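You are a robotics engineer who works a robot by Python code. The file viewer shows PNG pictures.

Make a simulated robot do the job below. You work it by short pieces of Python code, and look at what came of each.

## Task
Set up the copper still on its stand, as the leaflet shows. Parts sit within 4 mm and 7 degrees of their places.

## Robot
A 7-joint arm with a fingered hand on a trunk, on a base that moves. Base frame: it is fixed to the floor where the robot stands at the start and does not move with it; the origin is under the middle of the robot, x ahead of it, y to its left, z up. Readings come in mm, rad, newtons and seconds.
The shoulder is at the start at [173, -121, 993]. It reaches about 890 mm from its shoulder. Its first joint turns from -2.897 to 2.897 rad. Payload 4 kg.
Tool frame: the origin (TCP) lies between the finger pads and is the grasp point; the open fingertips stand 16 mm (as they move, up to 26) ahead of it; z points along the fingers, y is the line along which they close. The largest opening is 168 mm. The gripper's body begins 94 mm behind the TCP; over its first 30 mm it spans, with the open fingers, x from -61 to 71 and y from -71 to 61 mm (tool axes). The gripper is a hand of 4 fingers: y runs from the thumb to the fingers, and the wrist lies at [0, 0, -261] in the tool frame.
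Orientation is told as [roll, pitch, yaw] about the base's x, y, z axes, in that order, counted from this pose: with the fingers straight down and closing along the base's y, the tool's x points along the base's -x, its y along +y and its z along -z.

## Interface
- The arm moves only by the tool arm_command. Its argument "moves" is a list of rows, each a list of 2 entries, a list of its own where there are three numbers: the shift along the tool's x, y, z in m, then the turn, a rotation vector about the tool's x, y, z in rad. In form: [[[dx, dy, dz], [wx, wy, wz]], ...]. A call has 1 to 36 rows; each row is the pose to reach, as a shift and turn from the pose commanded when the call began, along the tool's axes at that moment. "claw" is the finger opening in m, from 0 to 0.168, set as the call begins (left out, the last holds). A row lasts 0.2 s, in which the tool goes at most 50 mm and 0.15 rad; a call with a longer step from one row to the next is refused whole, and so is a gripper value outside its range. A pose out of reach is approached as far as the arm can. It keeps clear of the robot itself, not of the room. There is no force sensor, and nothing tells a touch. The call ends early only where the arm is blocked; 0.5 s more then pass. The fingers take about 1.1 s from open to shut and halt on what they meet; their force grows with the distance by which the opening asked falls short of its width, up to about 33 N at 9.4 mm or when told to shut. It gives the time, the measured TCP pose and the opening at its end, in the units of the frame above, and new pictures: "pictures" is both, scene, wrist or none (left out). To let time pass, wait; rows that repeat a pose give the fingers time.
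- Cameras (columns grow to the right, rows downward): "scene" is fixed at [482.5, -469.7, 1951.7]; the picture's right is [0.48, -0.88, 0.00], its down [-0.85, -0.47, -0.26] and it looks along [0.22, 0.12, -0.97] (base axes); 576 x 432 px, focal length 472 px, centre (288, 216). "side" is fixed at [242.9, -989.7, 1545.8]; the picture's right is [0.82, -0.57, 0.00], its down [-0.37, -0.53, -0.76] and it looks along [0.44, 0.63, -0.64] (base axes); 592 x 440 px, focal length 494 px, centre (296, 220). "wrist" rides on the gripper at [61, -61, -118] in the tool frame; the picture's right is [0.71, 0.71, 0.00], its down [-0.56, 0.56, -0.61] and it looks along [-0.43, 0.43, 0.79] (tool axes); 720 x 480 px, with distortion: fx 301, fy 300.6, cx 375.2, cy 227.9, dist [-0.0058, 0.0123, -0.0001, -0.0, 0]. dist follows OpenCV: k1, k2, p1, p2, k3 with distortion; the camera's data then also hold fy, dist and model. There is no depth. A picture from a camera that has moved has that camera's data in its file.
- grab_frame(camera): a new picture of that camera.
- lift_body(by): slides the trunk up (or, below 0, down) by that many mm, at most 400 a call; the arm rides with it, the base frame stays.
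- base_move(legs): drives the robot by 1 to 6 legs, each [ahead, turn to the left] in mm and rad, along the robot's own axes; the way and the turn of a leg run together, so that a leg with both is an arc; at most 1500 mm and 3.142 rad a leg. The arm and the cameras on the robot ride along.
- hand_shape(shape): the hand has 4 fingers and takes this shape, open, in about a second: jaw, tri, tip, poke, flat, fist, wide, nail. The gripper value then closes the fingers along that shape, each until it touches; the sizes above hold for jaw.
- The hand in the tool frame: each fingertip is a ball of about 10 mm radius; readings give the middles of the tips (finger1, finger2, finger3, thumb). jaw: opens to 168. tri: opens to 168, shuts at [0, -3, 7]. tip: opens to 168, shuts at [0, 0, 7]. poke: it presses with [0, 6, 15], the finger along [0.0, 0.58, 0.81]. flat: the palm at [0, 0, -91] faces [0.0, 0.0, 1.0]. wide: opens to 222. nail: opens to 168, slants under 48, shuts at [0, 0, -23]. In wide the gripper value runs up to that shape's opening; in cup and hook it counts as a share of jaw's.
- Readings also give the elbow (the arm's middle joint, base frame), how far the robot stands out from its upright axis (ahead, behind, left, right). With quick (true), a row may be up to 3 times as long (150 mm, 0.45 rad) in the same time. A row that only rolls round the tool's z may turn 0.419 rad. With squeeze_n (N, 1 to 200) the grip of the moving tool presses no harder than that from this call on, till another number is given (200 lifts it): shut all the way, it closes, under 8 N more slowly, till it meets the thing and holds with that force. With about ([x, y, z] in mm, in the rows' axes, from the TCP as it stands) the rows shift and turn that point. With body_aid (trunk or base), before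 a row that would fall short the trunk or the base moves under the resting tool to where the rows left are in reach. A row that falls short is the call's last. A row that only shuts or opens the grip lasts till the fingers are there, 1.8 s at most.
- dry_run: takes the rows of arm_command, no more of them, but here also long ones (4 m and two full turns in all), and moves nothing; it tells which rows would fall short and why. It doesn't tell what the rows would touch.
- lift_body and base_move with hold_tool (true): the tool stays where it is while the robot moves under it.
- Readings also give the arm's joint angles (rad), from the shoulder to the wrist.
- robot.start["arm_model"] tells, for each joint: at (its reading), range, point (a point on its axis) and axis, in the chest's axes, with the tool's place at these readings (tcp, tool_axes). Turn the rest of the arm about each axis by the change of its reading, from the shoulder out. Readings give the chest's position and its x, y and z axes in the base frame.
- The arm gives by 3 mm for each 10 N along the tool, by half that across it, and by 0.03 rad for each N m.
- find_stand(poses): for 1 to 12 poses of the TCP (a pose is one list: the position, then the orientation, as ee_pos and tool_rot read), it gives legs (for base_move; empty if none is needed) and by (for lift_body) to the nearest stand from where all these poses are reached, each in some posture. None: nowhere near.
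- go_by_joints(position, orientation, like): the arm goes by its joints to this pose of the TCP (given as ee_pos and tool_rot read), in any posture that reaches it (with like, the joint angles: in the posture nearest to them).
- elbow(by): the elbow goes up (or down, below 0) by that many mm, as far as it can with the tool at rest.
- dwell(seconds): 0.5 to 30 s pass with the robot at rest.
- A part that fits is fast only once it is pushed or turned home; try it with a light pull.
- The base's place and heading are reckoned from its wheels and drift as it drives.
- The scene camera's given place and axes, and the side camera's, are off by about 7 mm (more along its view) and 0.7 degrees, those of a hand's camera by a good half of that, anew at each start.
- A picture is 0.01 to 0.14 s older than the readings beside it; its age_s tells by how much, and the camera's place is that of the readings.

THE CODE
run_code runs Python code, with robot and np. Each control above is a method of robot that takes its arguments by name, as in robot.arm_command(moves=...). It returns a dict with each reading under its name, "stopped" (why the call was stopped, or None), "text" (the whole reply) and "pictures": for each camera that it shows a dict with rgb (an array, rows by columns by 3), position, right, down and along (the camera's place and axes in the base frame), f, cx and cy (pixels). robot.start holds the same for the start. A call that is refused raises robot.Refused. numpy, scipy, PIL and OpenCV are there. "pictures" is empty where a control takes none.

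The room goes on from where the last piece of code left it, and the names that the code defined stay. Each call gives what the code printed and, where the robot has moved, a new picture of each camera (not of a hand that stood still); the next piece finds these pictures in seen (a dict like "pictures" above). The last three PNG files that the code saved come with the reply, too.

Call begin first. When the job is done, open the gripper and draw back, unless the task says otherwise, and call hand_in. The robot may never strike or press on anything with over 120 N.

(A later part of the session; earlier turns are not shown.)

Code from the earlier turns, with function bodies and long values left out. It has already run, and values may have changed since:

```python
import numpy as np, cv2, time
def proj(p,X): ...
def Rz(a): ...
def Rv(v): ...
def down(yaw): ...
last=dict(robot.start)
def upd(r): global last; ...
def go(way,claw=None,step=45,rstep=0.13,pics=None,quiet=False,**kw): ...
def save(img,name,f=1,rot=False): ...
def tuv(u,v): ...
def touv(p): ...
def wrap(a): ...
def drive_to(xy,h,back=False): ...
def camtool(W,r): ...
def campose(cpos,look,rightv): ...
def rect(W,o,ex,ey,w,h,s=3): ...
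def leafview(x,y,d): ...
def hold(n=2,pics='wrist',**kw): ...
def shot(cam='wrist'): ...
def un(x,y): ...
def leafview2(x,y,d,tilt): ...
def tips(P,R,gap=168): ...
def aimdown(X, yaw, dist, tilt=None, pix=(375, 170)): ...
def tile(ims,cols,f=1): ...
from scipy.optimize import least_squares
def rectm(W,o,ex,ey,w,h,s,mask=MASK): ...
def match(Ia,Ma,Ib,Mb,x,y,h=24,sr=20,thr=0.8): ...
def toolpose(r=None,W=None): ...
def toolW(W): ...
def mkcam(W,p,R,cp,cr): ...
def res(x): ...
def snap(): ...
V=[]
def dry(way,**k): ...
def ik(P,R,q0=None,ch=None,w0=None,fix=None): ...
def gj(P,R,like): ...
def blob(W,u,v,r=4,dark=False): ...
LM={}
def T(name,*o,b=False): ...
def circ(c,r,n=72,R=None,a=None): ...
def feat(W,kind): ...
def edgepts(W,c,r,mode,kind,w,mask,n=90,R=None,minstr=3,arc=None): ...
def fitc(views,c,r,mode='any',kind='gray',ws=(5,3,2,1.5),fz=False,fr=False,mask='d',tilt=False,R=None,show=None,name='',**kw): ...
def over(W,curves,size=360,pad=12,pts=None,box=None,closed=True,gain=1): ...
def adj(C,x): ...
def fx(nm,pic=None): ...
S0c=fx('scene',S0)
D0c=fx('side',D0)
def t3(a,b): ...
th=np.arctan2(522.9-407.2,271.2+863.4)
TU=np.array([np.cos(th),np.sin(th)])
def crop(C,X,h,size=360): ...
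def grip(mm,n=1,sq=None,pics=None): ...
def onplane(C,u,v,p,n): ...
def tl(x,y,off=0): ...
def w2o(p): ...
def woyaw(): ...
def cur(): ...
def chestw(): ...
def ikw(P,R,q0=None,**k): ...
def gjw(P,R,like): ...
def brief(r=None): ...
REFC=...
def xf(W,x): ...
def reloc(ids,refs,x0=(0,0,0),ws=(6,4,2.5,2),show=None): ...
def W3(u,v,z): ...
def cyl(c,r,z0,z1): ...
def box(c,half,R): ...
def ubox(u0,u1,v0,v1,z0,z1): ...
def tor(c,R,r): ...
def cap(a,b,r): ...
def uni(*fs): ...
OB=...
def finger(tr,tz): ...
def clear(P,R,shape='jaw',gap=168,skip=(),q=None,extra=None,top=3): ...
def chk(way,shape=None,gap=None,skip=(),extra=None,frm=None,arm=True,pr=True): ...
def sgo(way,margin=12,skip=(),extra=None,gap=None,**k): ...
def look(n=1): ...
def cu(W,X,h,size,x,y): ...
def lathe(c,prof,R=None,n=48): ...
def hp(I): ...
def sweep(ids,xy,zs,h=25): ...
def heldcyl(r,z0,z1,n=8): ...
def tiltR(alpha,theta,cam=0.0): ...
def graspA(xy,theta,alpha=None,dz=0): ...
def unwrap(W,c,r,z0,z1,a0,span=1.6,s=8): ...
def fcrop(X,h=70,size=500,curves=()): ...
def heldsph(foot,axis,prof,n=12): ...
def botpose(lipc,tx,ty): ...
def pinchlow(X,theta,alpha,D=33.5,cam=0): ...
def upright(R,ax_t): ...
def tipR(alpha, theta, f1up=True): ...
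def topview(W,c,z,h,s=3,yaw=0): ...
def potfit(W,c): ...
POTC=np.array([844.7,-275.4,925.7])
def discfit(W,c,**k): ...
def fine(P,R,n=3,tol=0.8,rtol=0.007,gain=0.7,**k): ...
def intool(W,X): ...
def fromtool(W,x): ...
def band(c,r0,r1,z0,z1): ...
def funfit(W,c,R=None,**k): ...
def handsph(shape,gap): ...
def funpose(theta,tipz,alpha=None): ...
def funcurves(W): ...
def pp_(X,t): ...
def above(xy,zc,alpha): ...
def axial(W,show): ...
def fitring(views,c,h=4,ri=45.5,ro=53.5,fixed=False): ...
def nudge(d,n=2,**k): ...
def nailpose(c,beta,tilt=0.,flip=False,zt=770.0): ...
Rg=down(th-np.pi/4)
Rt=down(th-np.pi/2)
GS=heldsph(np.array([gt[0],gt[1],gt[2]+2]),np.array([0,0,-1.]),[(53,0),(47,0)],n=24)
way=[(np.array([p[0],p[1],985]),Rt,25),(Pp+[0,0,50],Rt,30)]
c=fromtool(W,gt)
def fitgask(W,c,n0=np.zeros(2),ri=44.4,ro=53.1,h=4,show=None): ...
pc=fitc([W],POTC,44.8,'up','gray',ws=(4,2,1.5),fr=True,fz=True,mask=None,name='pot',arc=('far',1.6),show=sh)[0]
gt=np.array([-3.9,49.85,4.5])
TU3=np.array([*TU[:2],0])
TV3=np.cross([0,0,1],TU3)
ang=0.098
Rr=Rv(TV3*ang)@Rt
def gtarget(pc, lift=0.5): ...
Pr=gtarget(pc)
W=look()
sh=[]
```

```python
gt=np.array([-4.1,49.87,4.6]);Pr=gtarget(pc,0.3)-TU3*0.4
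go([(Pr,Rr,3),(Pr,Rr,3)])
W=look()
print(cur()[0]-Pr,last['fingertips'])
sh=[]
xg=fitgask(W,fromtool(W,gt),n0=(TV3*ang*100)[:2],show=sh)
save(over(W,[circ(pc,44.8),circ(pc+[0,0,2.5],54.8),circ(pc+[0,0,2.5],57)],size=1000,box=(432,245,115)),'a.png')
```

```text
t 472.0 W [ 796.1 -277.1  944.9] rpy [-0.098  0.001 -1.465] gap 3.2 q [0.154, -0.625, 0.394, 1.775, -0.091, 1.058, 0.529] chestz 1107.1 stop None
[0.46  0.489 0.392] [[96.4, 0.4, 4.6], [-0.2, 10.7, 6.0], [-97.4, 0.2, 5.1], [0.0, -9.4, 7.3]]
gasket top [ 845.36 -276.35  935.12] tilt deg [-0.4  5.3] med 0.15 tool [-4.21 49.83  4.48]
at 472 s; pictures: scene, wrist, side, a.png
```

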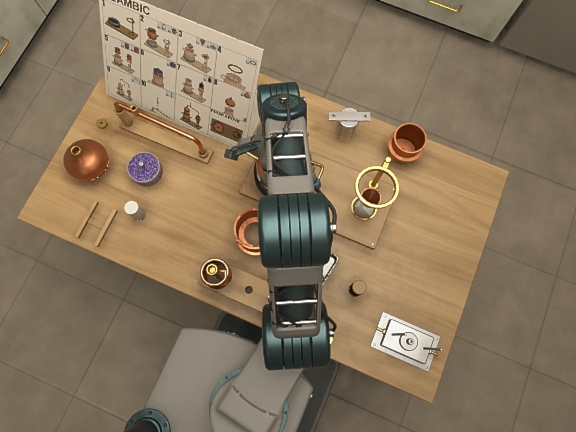

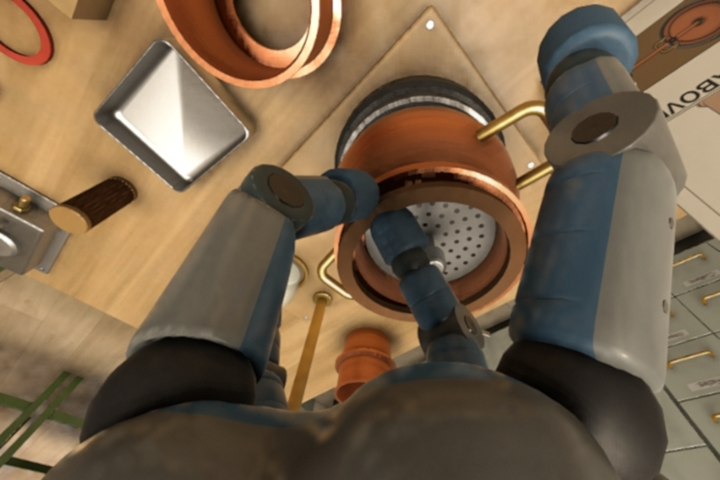

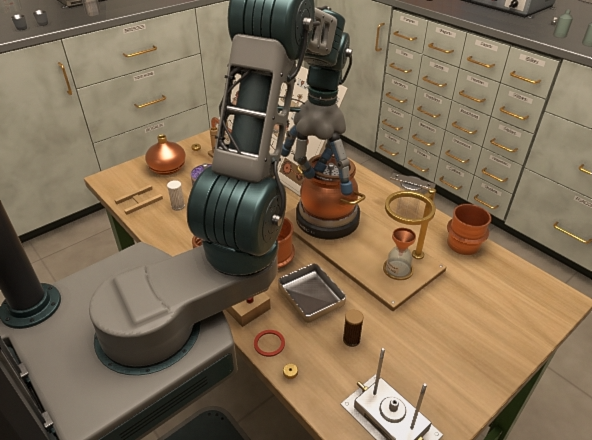

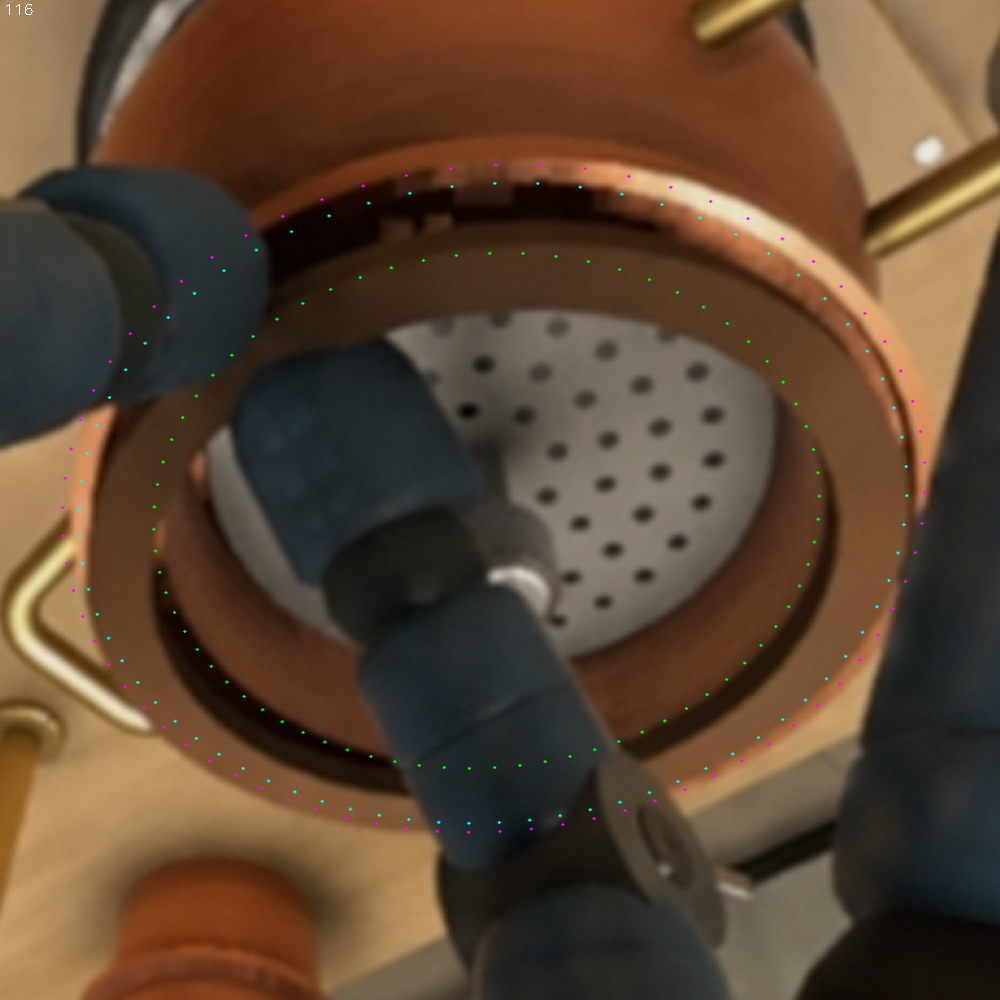

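```python
grip(15,4)
W=look()
a=over(W,[circ(pc+[0,0,4],44.4),circ(pc+[0,0,4],53.1),circ(pc+[0,0,2.5],57)],size=700,box=(432,235,115))
print(last['fingertips'],last['finger_gap'])
p,R=cur()
go([(p+[0,0,30],R,10)])
W=look()
sh=[]
xg=fitgask(W,pc+[0,0,4],show=sh)
b=over(W,[circ(pc+[0,0,4],44.4),circ(pc+[0,0,4],53.1),circ(pc+[0,0,2.5],57)],size=700)
save(np.hstack([a,b]),'a.png')
```

```text
[[124.0, -0.8, -13.3], [0.5, 17.5, 6.8], [-124.3, 0.3, -11.6], [-0.1, -17.7, 6.6]] 14.2
t 475.3 W [ 797.5 -278.1  976.4] rpy [-0.097  0.001 -1.468] gap 14.2 q [0.143, -0.609, 0.344, 1.737, -0.106, 1.147, 0.543] chestz 1107.1 stop None
gasket top [ 844.86 -276.88  931.09] tilt deg [-0.2 -0.2] med 0.21 tool [-4.51 52.5  40.  ]
at 476 s; pictures: scene, wrist, side, a.png
```

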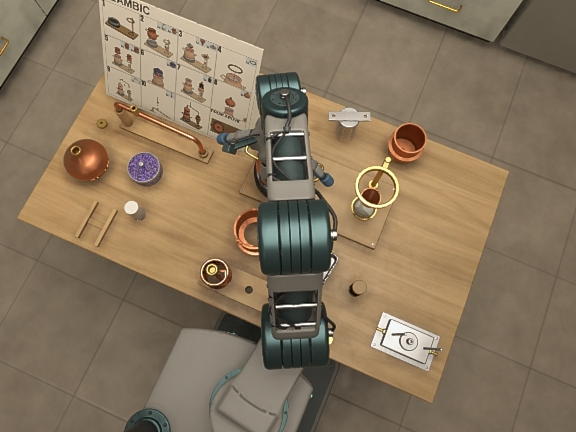

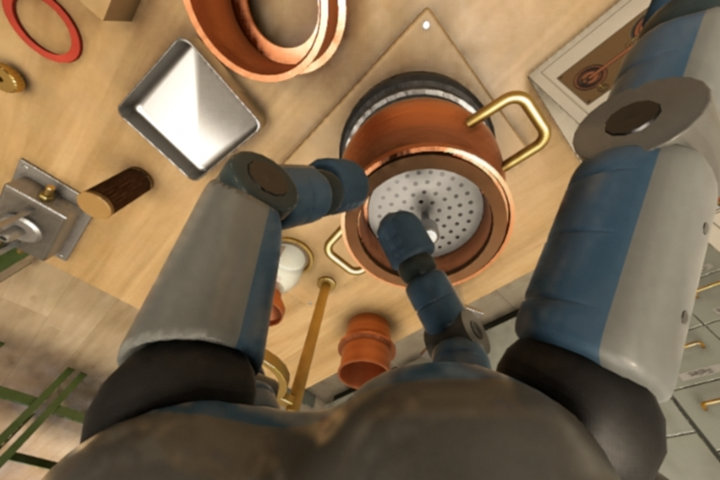

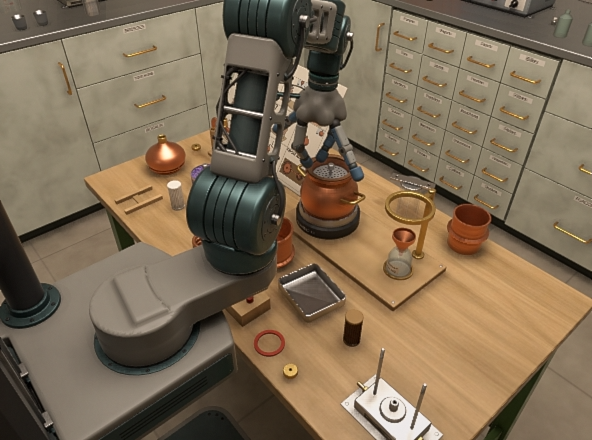

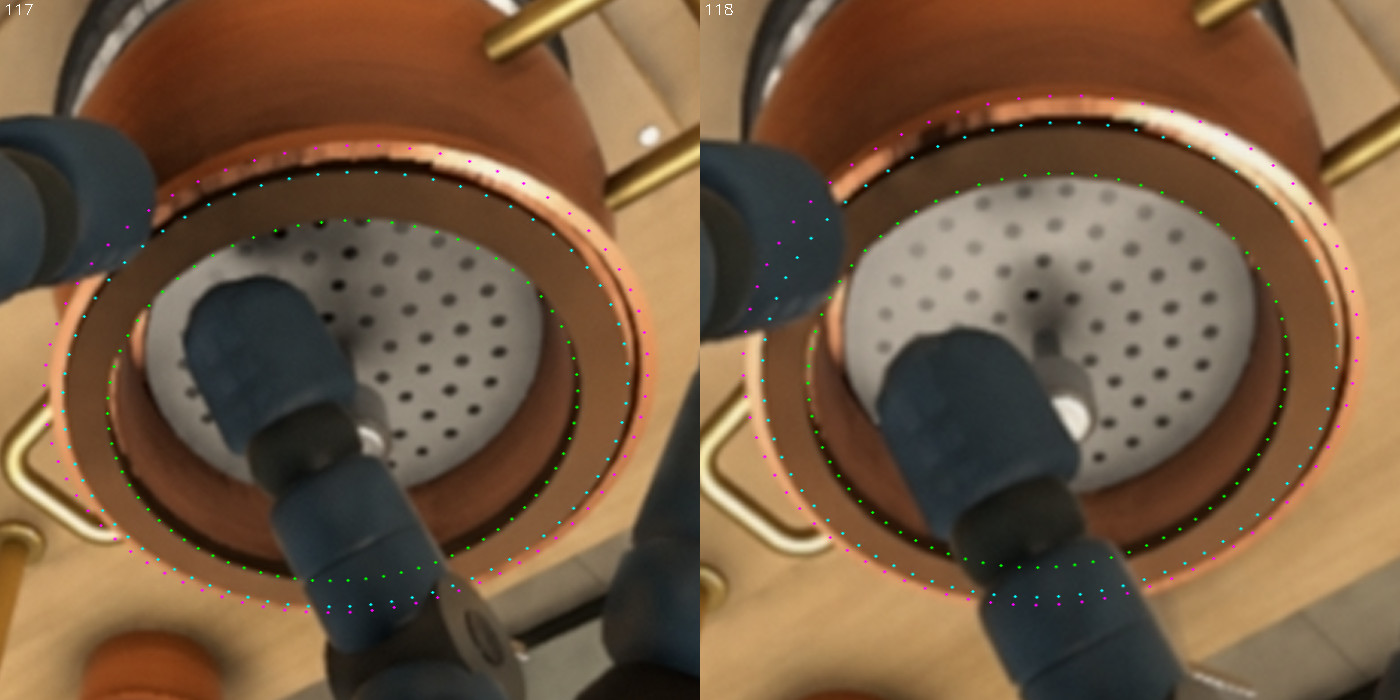

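```python
SPREAD=[124,-12.5]
POTC2=pc.copy()
p,R=cur()
Pa=np.array([740,-300,1030.])
sgo([(p+[0,0,40],Rt),(Pa,down(th-np.pi/4))])
upd(robot.hand_shape(shape='jaw'))
for al in (th,th+np.pi,th+np.pi/2,th-np.pi/2):
    P,R=above(np.array([760,-283]),1130,al)
    print(al,P, ikw(P,R,np.array(last['joint angles'])), clear(P,R))
```

```text
clear [(35.7, 'pot', 'tip2'), (66.0, 'ring', 'tip3'), (134.3, 'column', 'tip4'), (135.3, 'funnel', 'tip3')] ikerr 0.0
t 477.6 W [ 739.9 -299.5 1028.9] rpy [ 0.001 -0.007 -0.68 ] gap 14.2 q [0.291, -0.916, 0.045, 1.923, 0.017, 1.171, -0.195] chestz 1106.7 stop None
0.10162298487481311 [ 764.369 -282.763  985.233] (array([ 0.225, -1.487, -0.032,  2.529,  0.697,  0.305, -2.982]), np.float64(19.276844567888105)) [(77.6, 'pot', 'tip2'), (87.0, 'column', 'tip3'), (119.8, 'ring', 'tip1')]
3.2432156384646063 [ 755.631 -283.237  985.233] (array([-0.779,  0.658,  0.784,  1.183,  0.242,  1.843, -0.936]), np.float64(0.0032923372318229395)) [(12.5, 'pot', 'tip3'), (101.6, 'heater', 'tip3'), (105.7, 'ring', 'tip3')]
1.6724193116697097 [ 759.763 -278.631  985.233] (array([ 0.706, -0.866,  0.326,  1.991, -0.793,  0.545,  1.452]), np.float64(0.004096672669213259)) [(0.6, 'pot', 'tip2'), (82.6, 'column', 'tip3'), (101.6, 'heater', 'tip2')]
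-1.4691733419200834 [ 760.237 -287.369  985.233] (array([-0.609, -0.189,  0.529,  1.733,  1.203,  1.084, -2.616]), np.float64(0.012316483007255432)) [(0.6, 'pot', 'tip3'), (82.6, 'column', 'tip2'), (101.6, 'heater', 'tip3')]
at 478 s; pictures: scene, wrist, side
```

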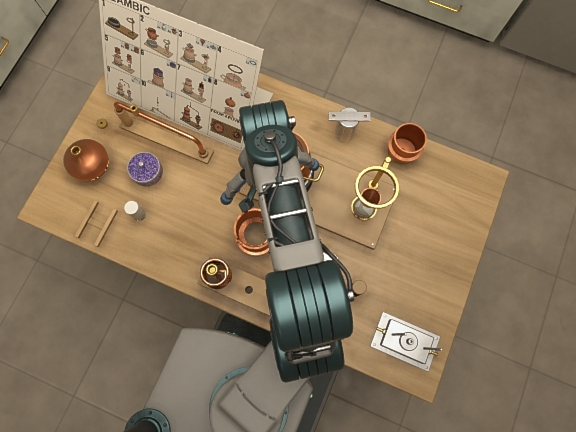

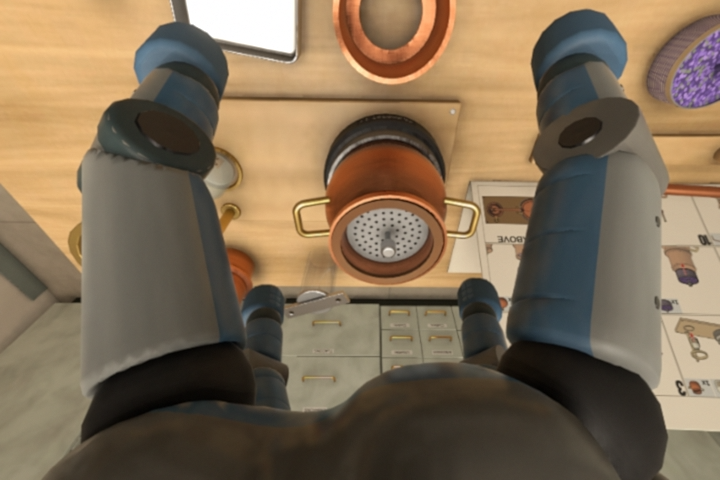

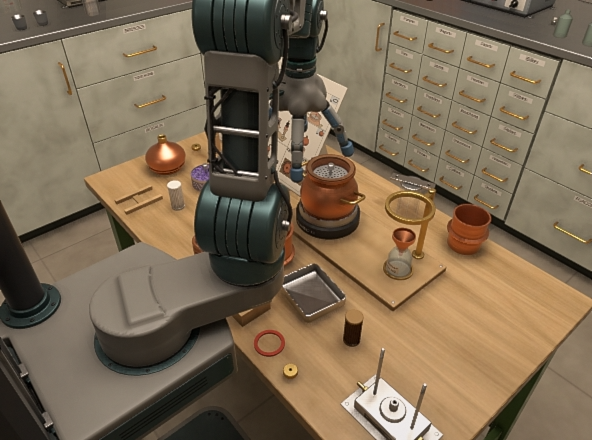

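```python
W=snap();xg=fitgask(W,pc+[0,0,4])
col=np.array([*LM['column'][:2],845.8]);print(LM['column'],REFC['column'])
sgo([(np.array([col[0],col[1],1000]),Rg),(np.array([col[0],col[1],880]),Rg,30)])
W=look()
save(over(W,[circ(col,47.6)],size=1000,box=(375,200,130)),'a.png')
save(np.hstack([fcrop(np.array([col[0],col[1],800]),30,450)] if False else [cv2.resize(S0c['rgb'][1:2,1:2],(2,2))]),'dummy.png') if False else None
```

```text
gasket top [ 844.92 -276.02  929.56] tilt deg [-0.4  0.1] med 0.17 tool [-66.28  85.17  99.69]
[ 670.5 -290.8  845.8] (array([ 670.5, -290.8,  845.8]), 47.6, 'ridge', 'gray')
clear [(28.4, 'coil', 'tip1'), (40.7, 'column', 'tip1'), (48.4, 'pot', 'tip3'), (58.1, 'heater', 'tip3')] ikerr 0.0
t 480.2 W [ 669.  -290.4  882.3] rpy [ 0.001  0.002 -0.684] gap 168.1 q [0.244, -1.033, 0.194, 2.347, -0.002, 0.6, -0.01] chestz 1106.7 stop None
at 481 s; pictures: scene, wrist, side, a.png
```

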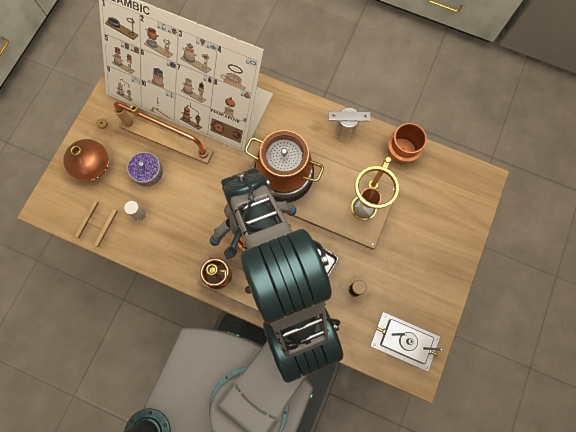

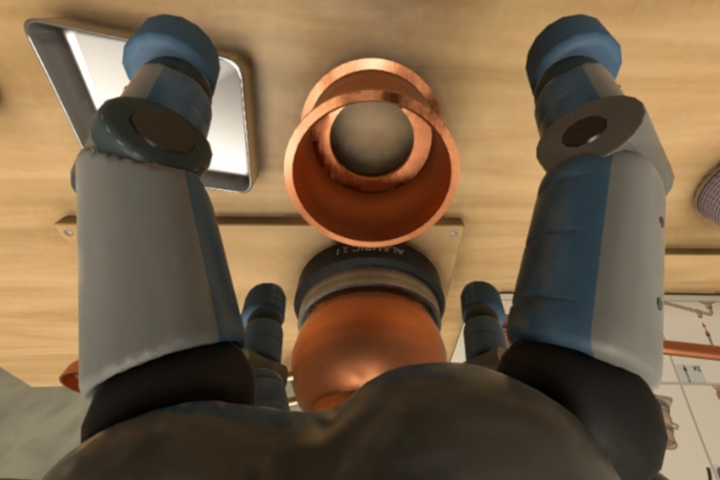

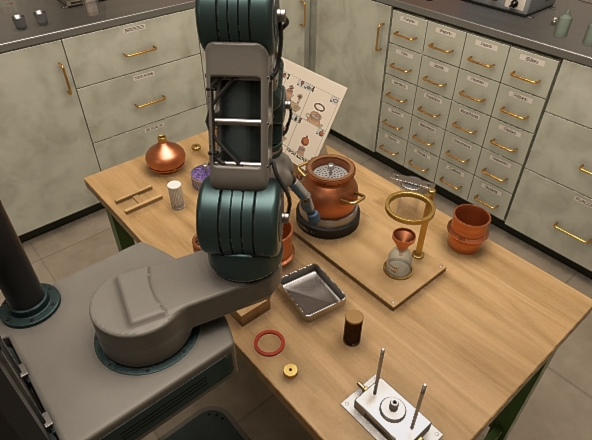

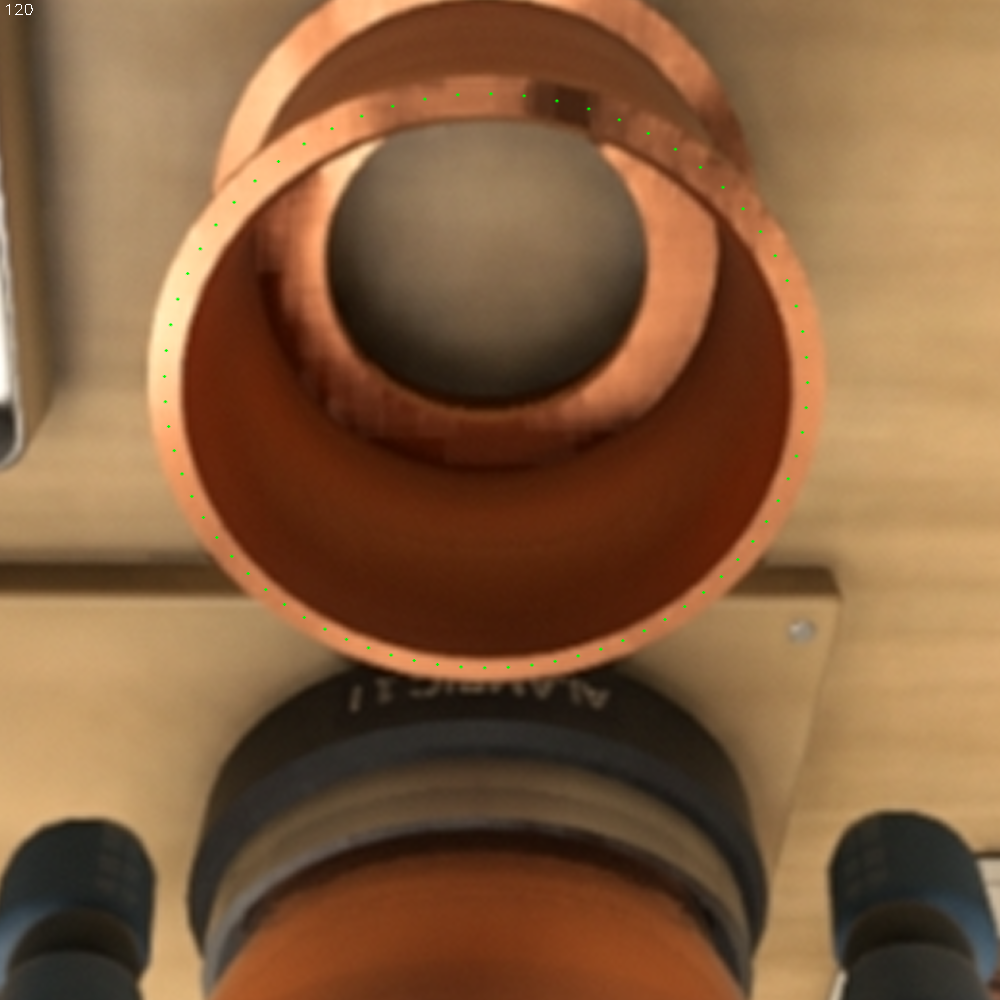

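```python
sh=[]
ci,ri_=fitc([118,119,120],col,45,'up','gray',ws=(3,2,1.5),mask=None,name='rim in',arc=('far',1.7))
co,ro_=fitc([120],ci,50,'any','gray',ws=(2,1.5),fz=True,mask=None,name='rim out')
ims=[]
for i in (115,118,119):
    ims.append(over(V[i],[circ(ci,ri_)],size=500,pad=40))
save(np.hstack(ims),'a.png')
save(np.hstack([over(D0c,[circ(ci,ro_)],size=700,box=(*proj(D0c,np.array([[ci[0],ci[1],800]]))[0],38)),over(S0c,[circ(ci,ro_)],size=700,box=(*proj(S0c,np.array([[ci[0],ci[1],800]]))[0],38))]),'b.png')
```

```text
rim in c [ 670.29 -290.56  846.91] r 44.81  n [22, 40, 48] med px 0.20
rim out c [ 670.34 -290.77  846.91] r 49.77  n [88] med px 0.13
at 481 s; pictures: a.png, b.png
```

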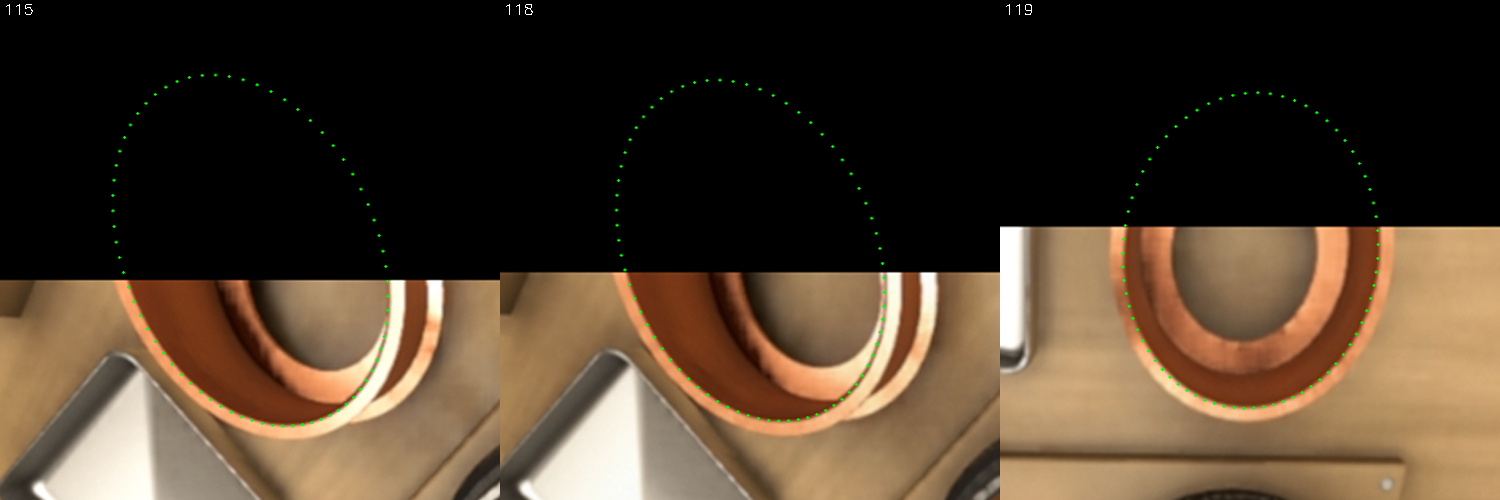

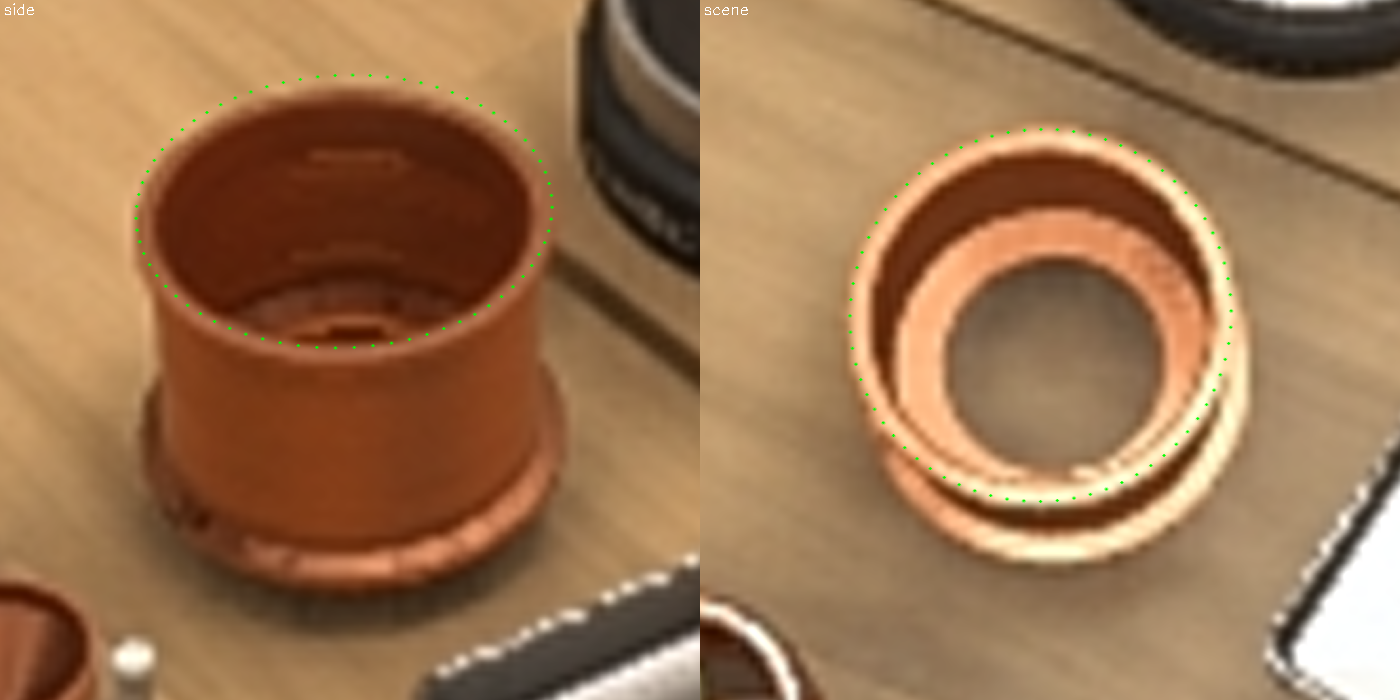

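```python
def fitrz(views,xy,r,z,mode='any',kind='gray',ws=(4,2.5,1.5),arc=None,name='',show=None,R=None,mask=None,fixr=False):
    views=[V[i] if isinstance(i,(int,np.integer)) else i for i in views]
    x=np.array([r,z],float)
    for w in ws:
        E=[edgepts(W,np.array([xy[0],xy[1],x[1]]),x[0],mode,kind,w,mask,arc=arc) for W in views]
        s=least_squares(lambda x:np.concatenate([((proj(W,circ(np.array([xy[0],xy[1],x[1]]),x[0],a=a))-u)*nn).sum(1) for W,(a,u,nn) in zip(views,E) if len(a)]+[[(x[0]-r)*(100 if fixr else 1e-4)]]),x,loss='cauchy',f_scale=max(.3,w/5));x=s.x
    print(name,'r %.2f z %.2f'%tuple(x),[len(e[0]) for e in E],'med %.2f'%np.median(np.abs(s.fun)))
    if show is not None:
        for W,e in zip(views,E): show.append(over(W,[circ(np.array([xy[0],xy[1],x[1]]),x[0])],pts=e[1],size=500))
    return x
cxy=(ci[:2]+co[:2])/2
sh=[]
fitrz([120,119,118],cxy,31,782,'up',name='ledge in',ws=(6,4,2,1.5),show=sh)
fitrz([120,119,118],cxy,44.8,782,'dn',arc=('far',1.6),name='ledge out',ws=(5,3,1.5))
fitrz([120,118,115],cxy,47.5,778,'up',arc=('near',1.2),name='flange in',ws=(4,3,1.5))
fitrz([120,118,115],cxy,55,778,'dn',arc=('near',1.2),name='flange out',ws=(4,3,1.5),show=sh)
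save(tile(sh,3) if True else None,'a.png')
```

```text
ledge in r 30.55 z 785.88 [75, 54, 48] med 0.39
ledge out r 44.38 z 782.59 [25, 39, 7] med 0.53
flange in r 46.61 z 780.92 [31, 18, 19] med 0.18
flange out r 52.85 z 779.71 [30, 20, 20] med 0.28
at 481 s; pictures: a.png
```

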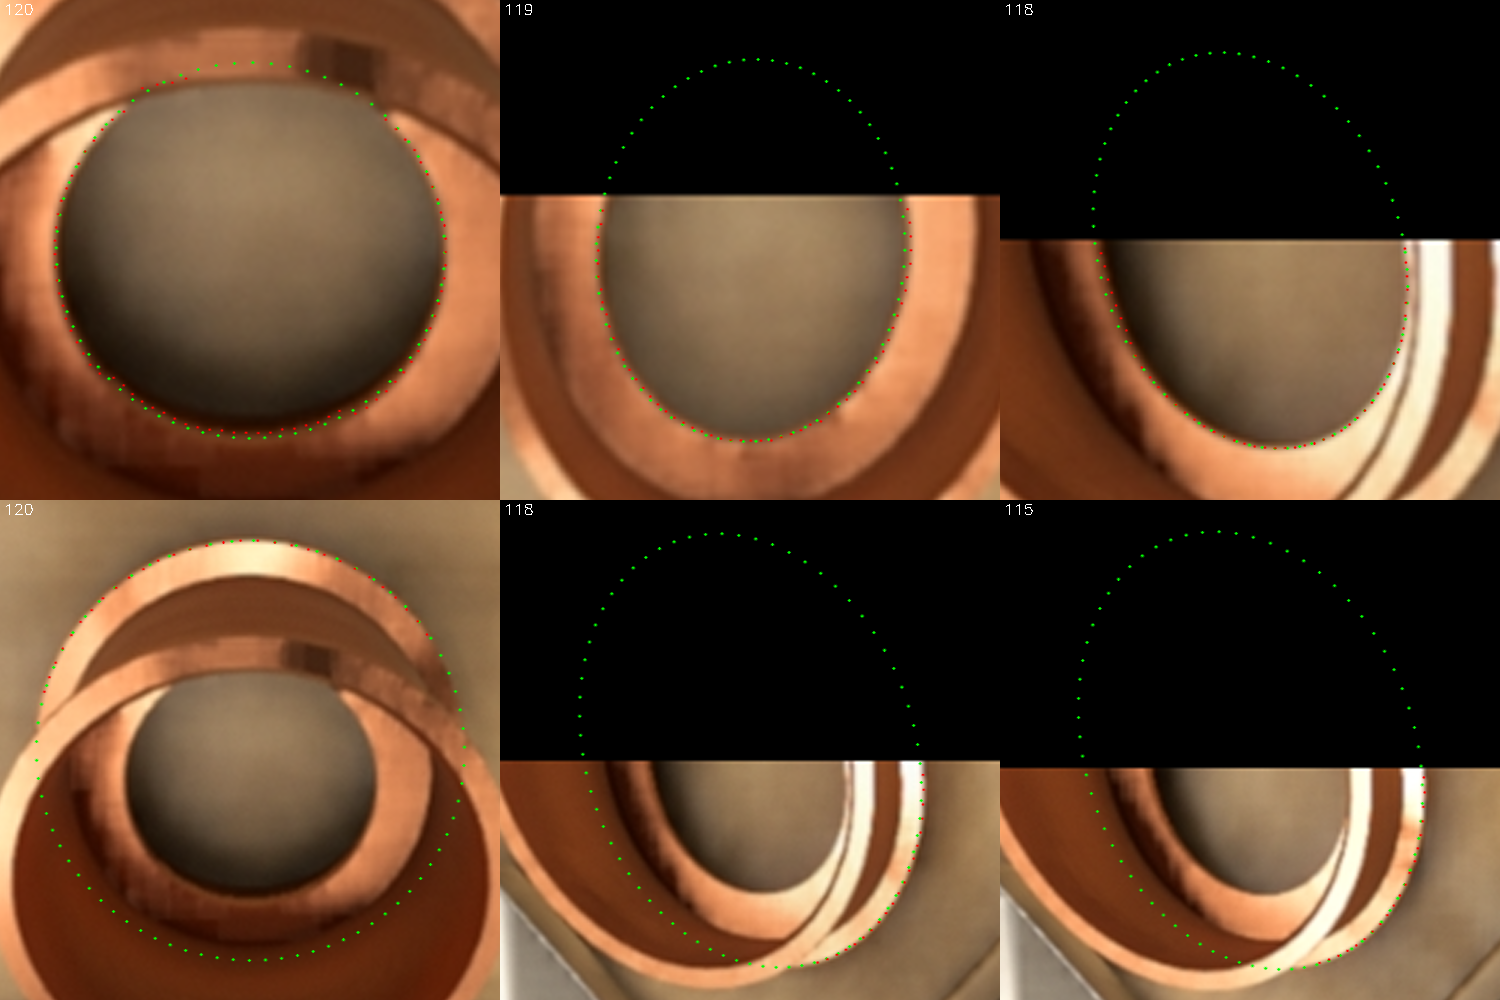

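```python
colc=np.array([*cxy,846.5])
grip(122,1,sq=20)
Pg=np.array([*cxy,838.])
fine(Pg+[0,0,35],Rg)
sgo([(Pg,Rg,12),(Pg,Rg,12)],margin=3)
fine(Pg,Rg,n=2)
grip(0,3,sq=20)
print(last['fingertips'],last['finger_gap'])
W=look()
def colfit(W,c,show=None):
    c1,_=fitc([W],c,44.8,'any','gray',ws=(3,2,1.5),fr=True,mask=None,tilt=True,name='rim in',show=show)
    c2,_=fitc([W],c,49.8,'any','gray',ws=(3,2,1.5),fr=True,mask=None,tilt=True,name='rim out')
    return (c1+c2)/2
c=colfit(W,colc);print(intool(W,c))
p,R=cur()
go([(p+[0,0,20],R,6)])
W=look();sh=[]
c=colfit(W,fromtool(W,intool(V[-2],c)),sh);ct=intool(W,c);print(ct,last['fingertips'])
save(over(W,lathe(c,[(44.8,0),(49.8,0),(30.5,-61.5),(53,-66.5)]),size=900),'a.png')
```

```text
fine err [ 1.4 -0.6  0.7] [ 3.  0. -0.] gap 122.1 n 2
clear [(10.0, 'column', 'tip1'), (34.7, 'coil', 'prox1'), (48.5, 'heater', 'tip3'), (49.1, 'tray', 'tip4')] ikerr 0.0
t 485.0 W [ 666.7 -291.1  837.7] rpy [ 0.002  0.002 -0.684] gap 122.1 q [0.237, -1.023, 0.342, 2.367, -0.002, 0.431, -0.014] chestz 1106.7 stop None
fine err [ 0.2  0.  -0.1] [ 3.  0. -1.] gap 122.1 n 1
[[57.0, -0.2, 6.9], [-0.8, 56.4, 7.5], [-53.2, 0.7, 5.4], [-0.2, -53.6, 6.1]] 90.3
rim in c [ 669.   -289.31  847.7 ] r 44.80 tilt deg [-0.   0.4] n [79] med px 0.09
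rim out c [ 669.35 -289.1   846.96] r 49.80 tilt deg [-0.4 -0.1] n [87] med px 0.09
[ 1.828  0.799 -9.195]
t 489.7 W [ 669.8 -290.   857.5] rpy [ 0.002  0.002 -0.684] gap 90.3 q [0.237, -1.019, 0.269, 2.36, -0.002, 0.51, -0.019] chestz 1106.7 stop None
rim in c [ 668.43 -288.61  867.6 ] r 44.80 tilt deg [-0.5  0.1] n [86] med px 0.07
rim out c [ 669.17 -288.59  866.73] r 49.80 tilt deg [-0.4 -0.1] n [89] med px 0.14
[ 2.035  0.751 -9.213] [[57.0, -0.2, 6.9], [0.0, 56.1, 6.5], [-53.2, 0.7, 5.4], [-0.2, -53.6, 6.1]]
at 490 s; pictures: scene, wrist, side, a.png
```

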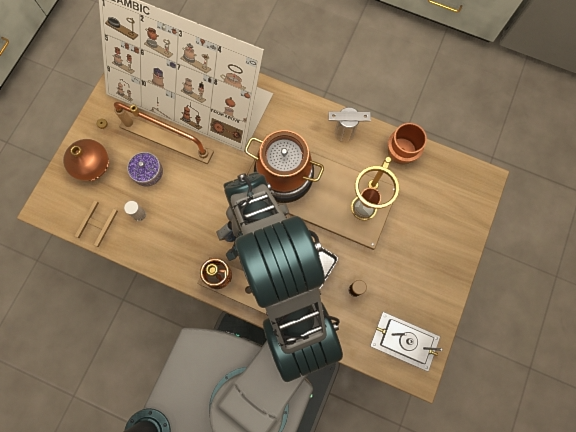

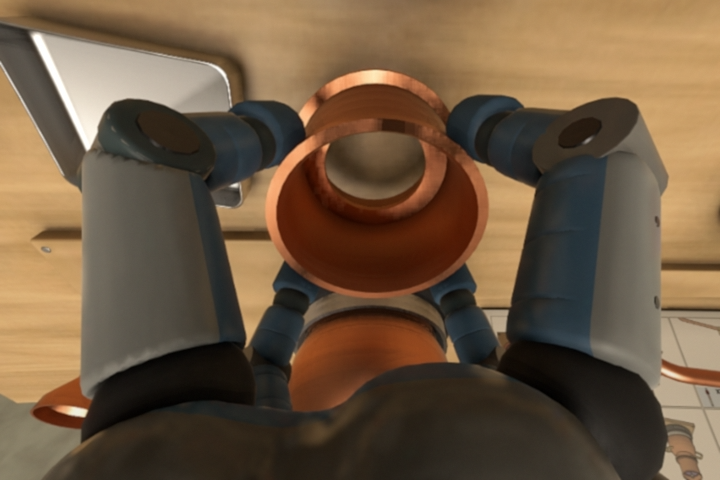

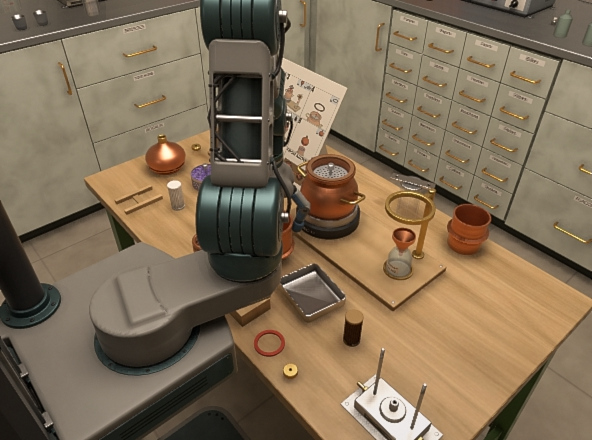

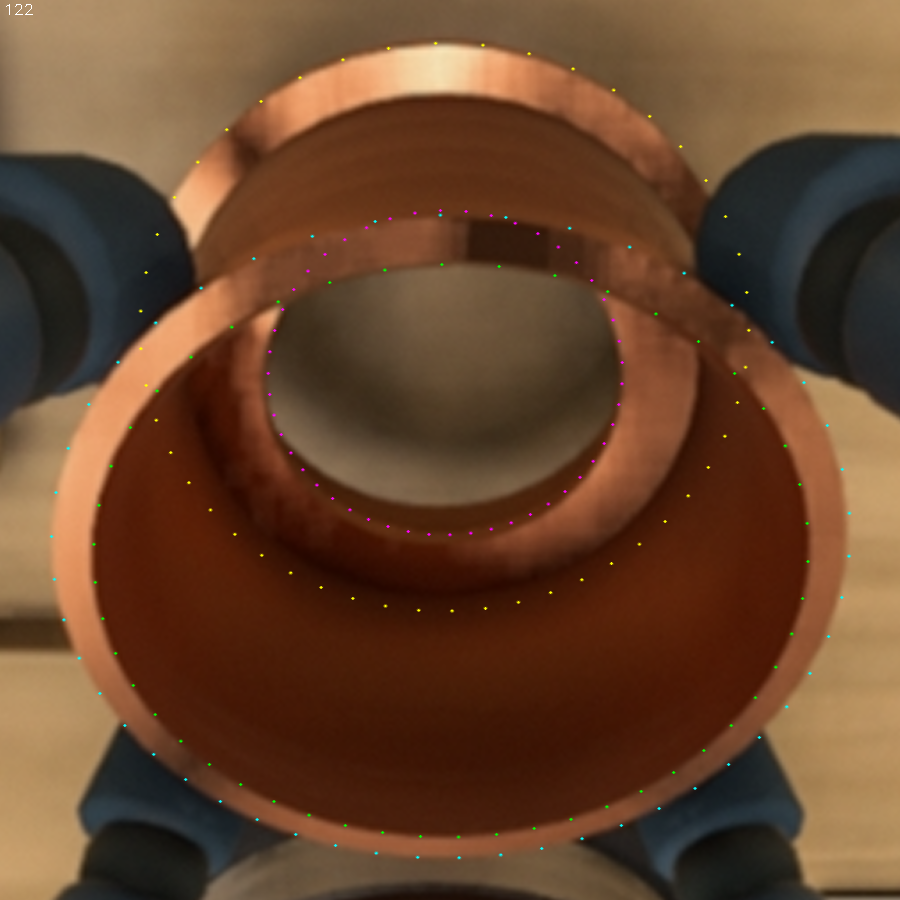

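```python
OB.pop('column',None);REFC.pop('column',None)
CS=heldsph(ct,np.array([0,0,1.]),[(50,0),(47,20),(47,45),(53,67),(53,70),(44,78),(43,86)],n=20)
p,R=cur()
pc=np.array([844.8,-276.5,925.7])
Pa=np.array([*pc[:2],pc[2]+4+30+86])-Rg@ct
sgo([(np.array([p[0],p[1],Pa[2]]),Rg,30),(Pa,Rg,30),(Pa,Rg,30)],extra=CS,skip=('table',))
W=look()
c=colfit(W,fromtool(W,ct));ct=intool(W,c);print(ct,last['fingertips'])
cur_=lathe(c,[(49.8,0),(53,-66.5),(53,-70),(43,-86)])
save(over(W,lathe(pc,[(44.4,4),(53.1,4),(57,2.5)])+cur_[:2],size=900),'a.png')
C=fx('side');u=proj(C,c-[0,0,70])[0]
save(np.hstack([over(C,[],size=700,box=(*u,45)),over(C,cur_+lathe(pc,[(53.1,4)]),size=700,box=(*u,45))]),'b.png')
```

```text
clear [(20.7, 'pot', 'held'), (43.4, 'coil', 'dist1'), (44.3, 'board', 'held'), (46.8, 'tray', 'held')] ikerr 0.0
t 493.1 W [ 846.9 -278.3 1036.1] rpy [ 0.001  0.003 -0.683] gap 90.1 q [0.202, -0.663, 0.377, 1.459, -0.01, 1.306, -0.332] chestz 1106.8 stop None
rim in c [ 845.42 -276.85 1046.75] r 44.80 tilt deg [-0.5  0. ] n [86] med px 0.07
rim out c [ 846.18 -276.84 1045.9 ] r 49.80 tilt deg [-0.5  0.1] n [88] med px 0.16
[ 2.022  0.933 -9.214] [[57.0, -0.2, 6.9], [0.0, 56.1, 6.5], [-53.2, 0.7, 5.4], [-0.2, -53.6, 6.1]]
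at 494 s; pictures: scene, wrist, side, a.png, b.png
```

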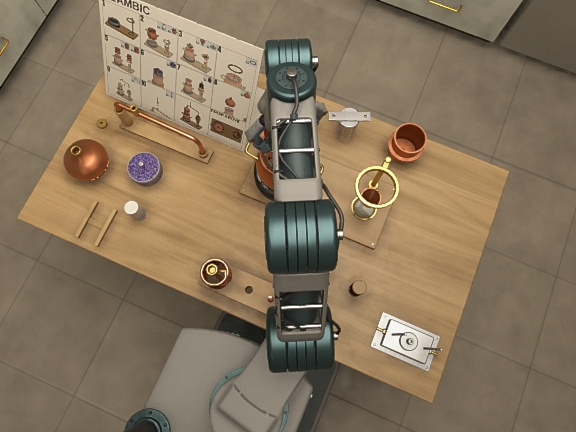

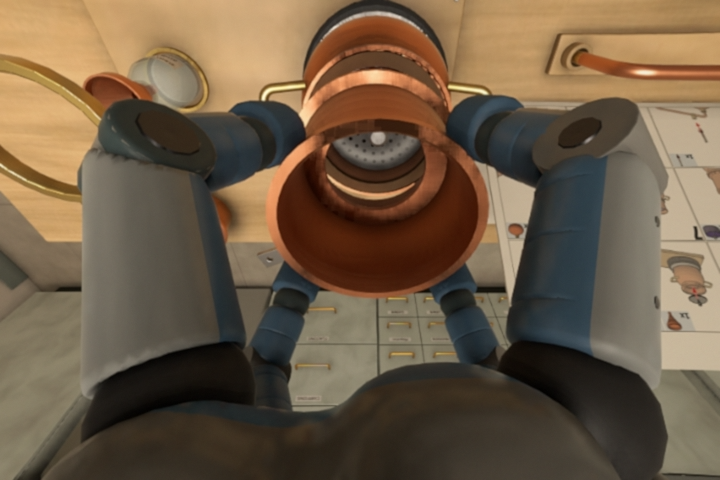

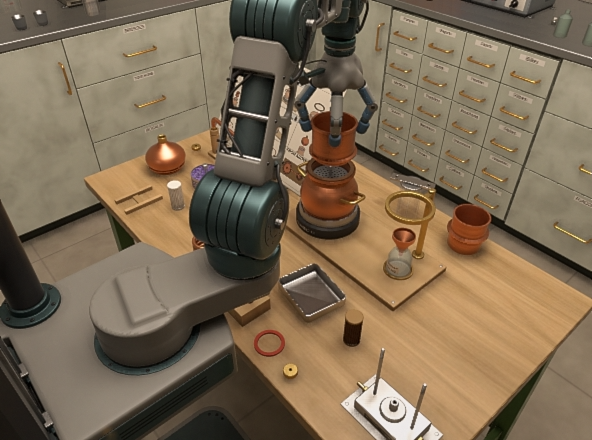

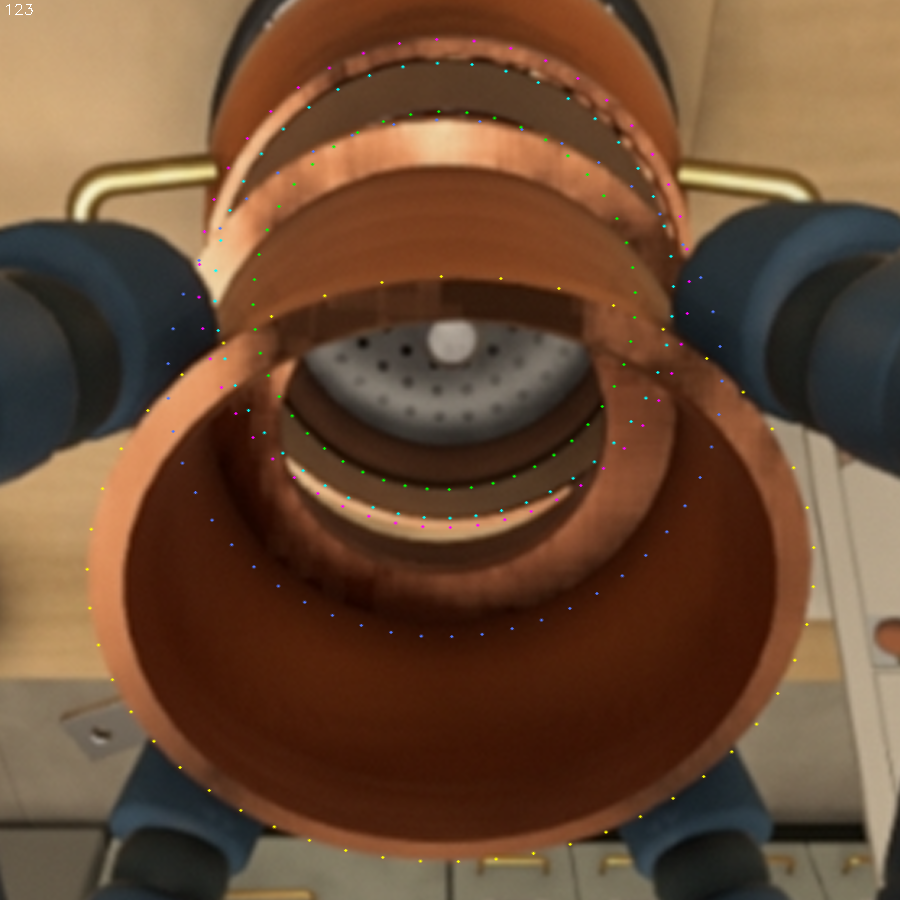

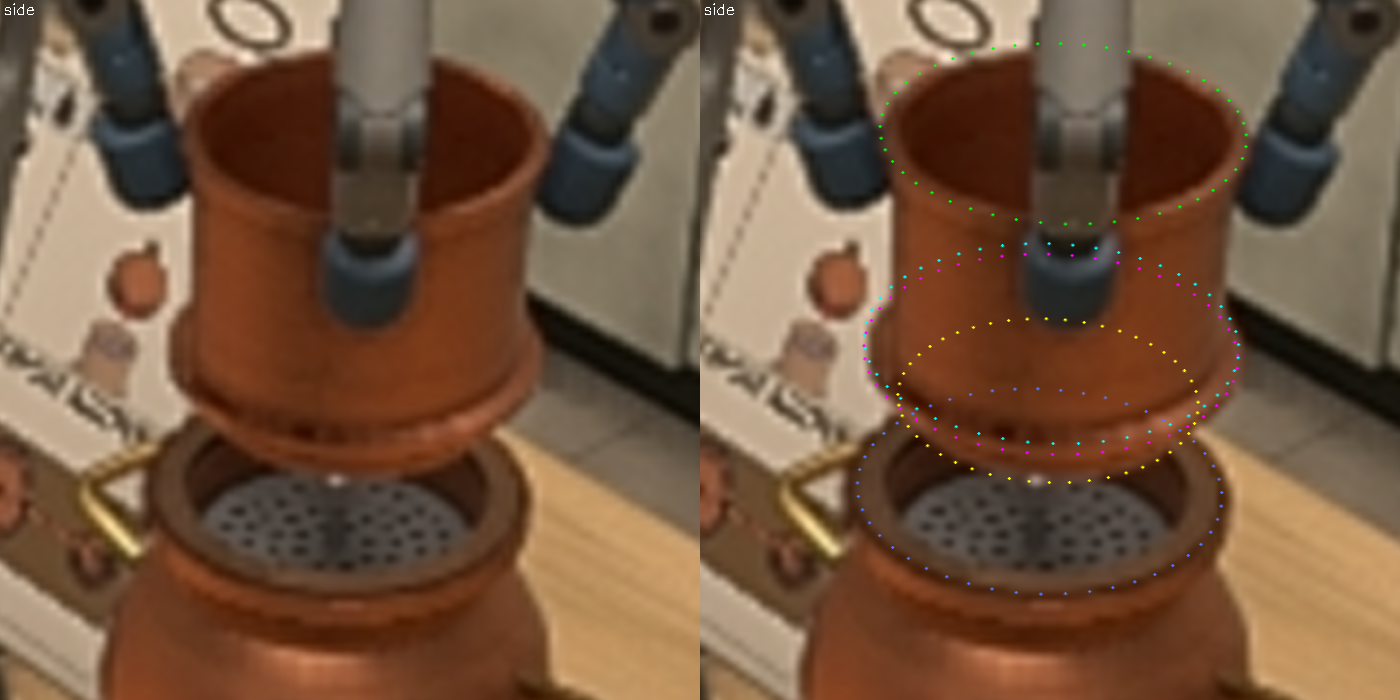

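```python
g1=fitc([W],pc+[0,0,4],44.4,'up','gray',ws=(2,1.5),fr=True,fz=True,mask=None,arc=('far',.7),name='gasket in')
g2_=fitc([W],pc+[0,0,4],53.1,'up','gray',ws=(2,1.5),fr=True,fz=True,mask=None,arc=('near',1.2),name='gasket out')
Pf=np.array([*pc[:2],pc[2]+4+70])-Rg@ct
go([(Pf+[0,0,19],Rg,10),(Pf+[0,0,19],Rg,10)])
fine(Pf+[0,0,19],Rg,n=2)
W=look()
c=colfit(W,fromtool(W,ct));print(intool(W,c))
cur_=lathe(c,[(49.8,0),(53,-66.5),(53,-70),(40,-86)])
save(over(W,lathe(pc,[(44.4,4),(53.1,4),(57,2.5)])+cur_[:2],size=900),'a.png')
```

```text
gasket in c [ 844.6  -276.19  929.7 ] r 44.40  n [21] med px 0.04
gasket out c [ 843.91 -276.61  929.7 ] r 53.10  n [31] med px 0.20
t 495.2 W [ 846.4 -278.8 1010.6] rpy [ 0.002  0.002 -0.684] gap 90.0 q [0.216, -0.682, 0.396, 1.524, -0.007, 1.22, -0.328] chestz 1106.8 stop None
fine err [-0.5  0.2 -0.4] [3. 1. 0.] gap 90.0 n 1
rim in c [ 843.82 -276.87 1018.91] r 44.80 tilt deg [-0.4 -0. ] n [87] med px 0.07
rim out c [ 844.6  -276.83 1017.95] r 49.80 tilt deg [-0.3 -0.2] n [90] med px 0.15
[ 1.998  0.844 -9.121]
at 497 s; pictures: scene, wrist, side, a.png
```

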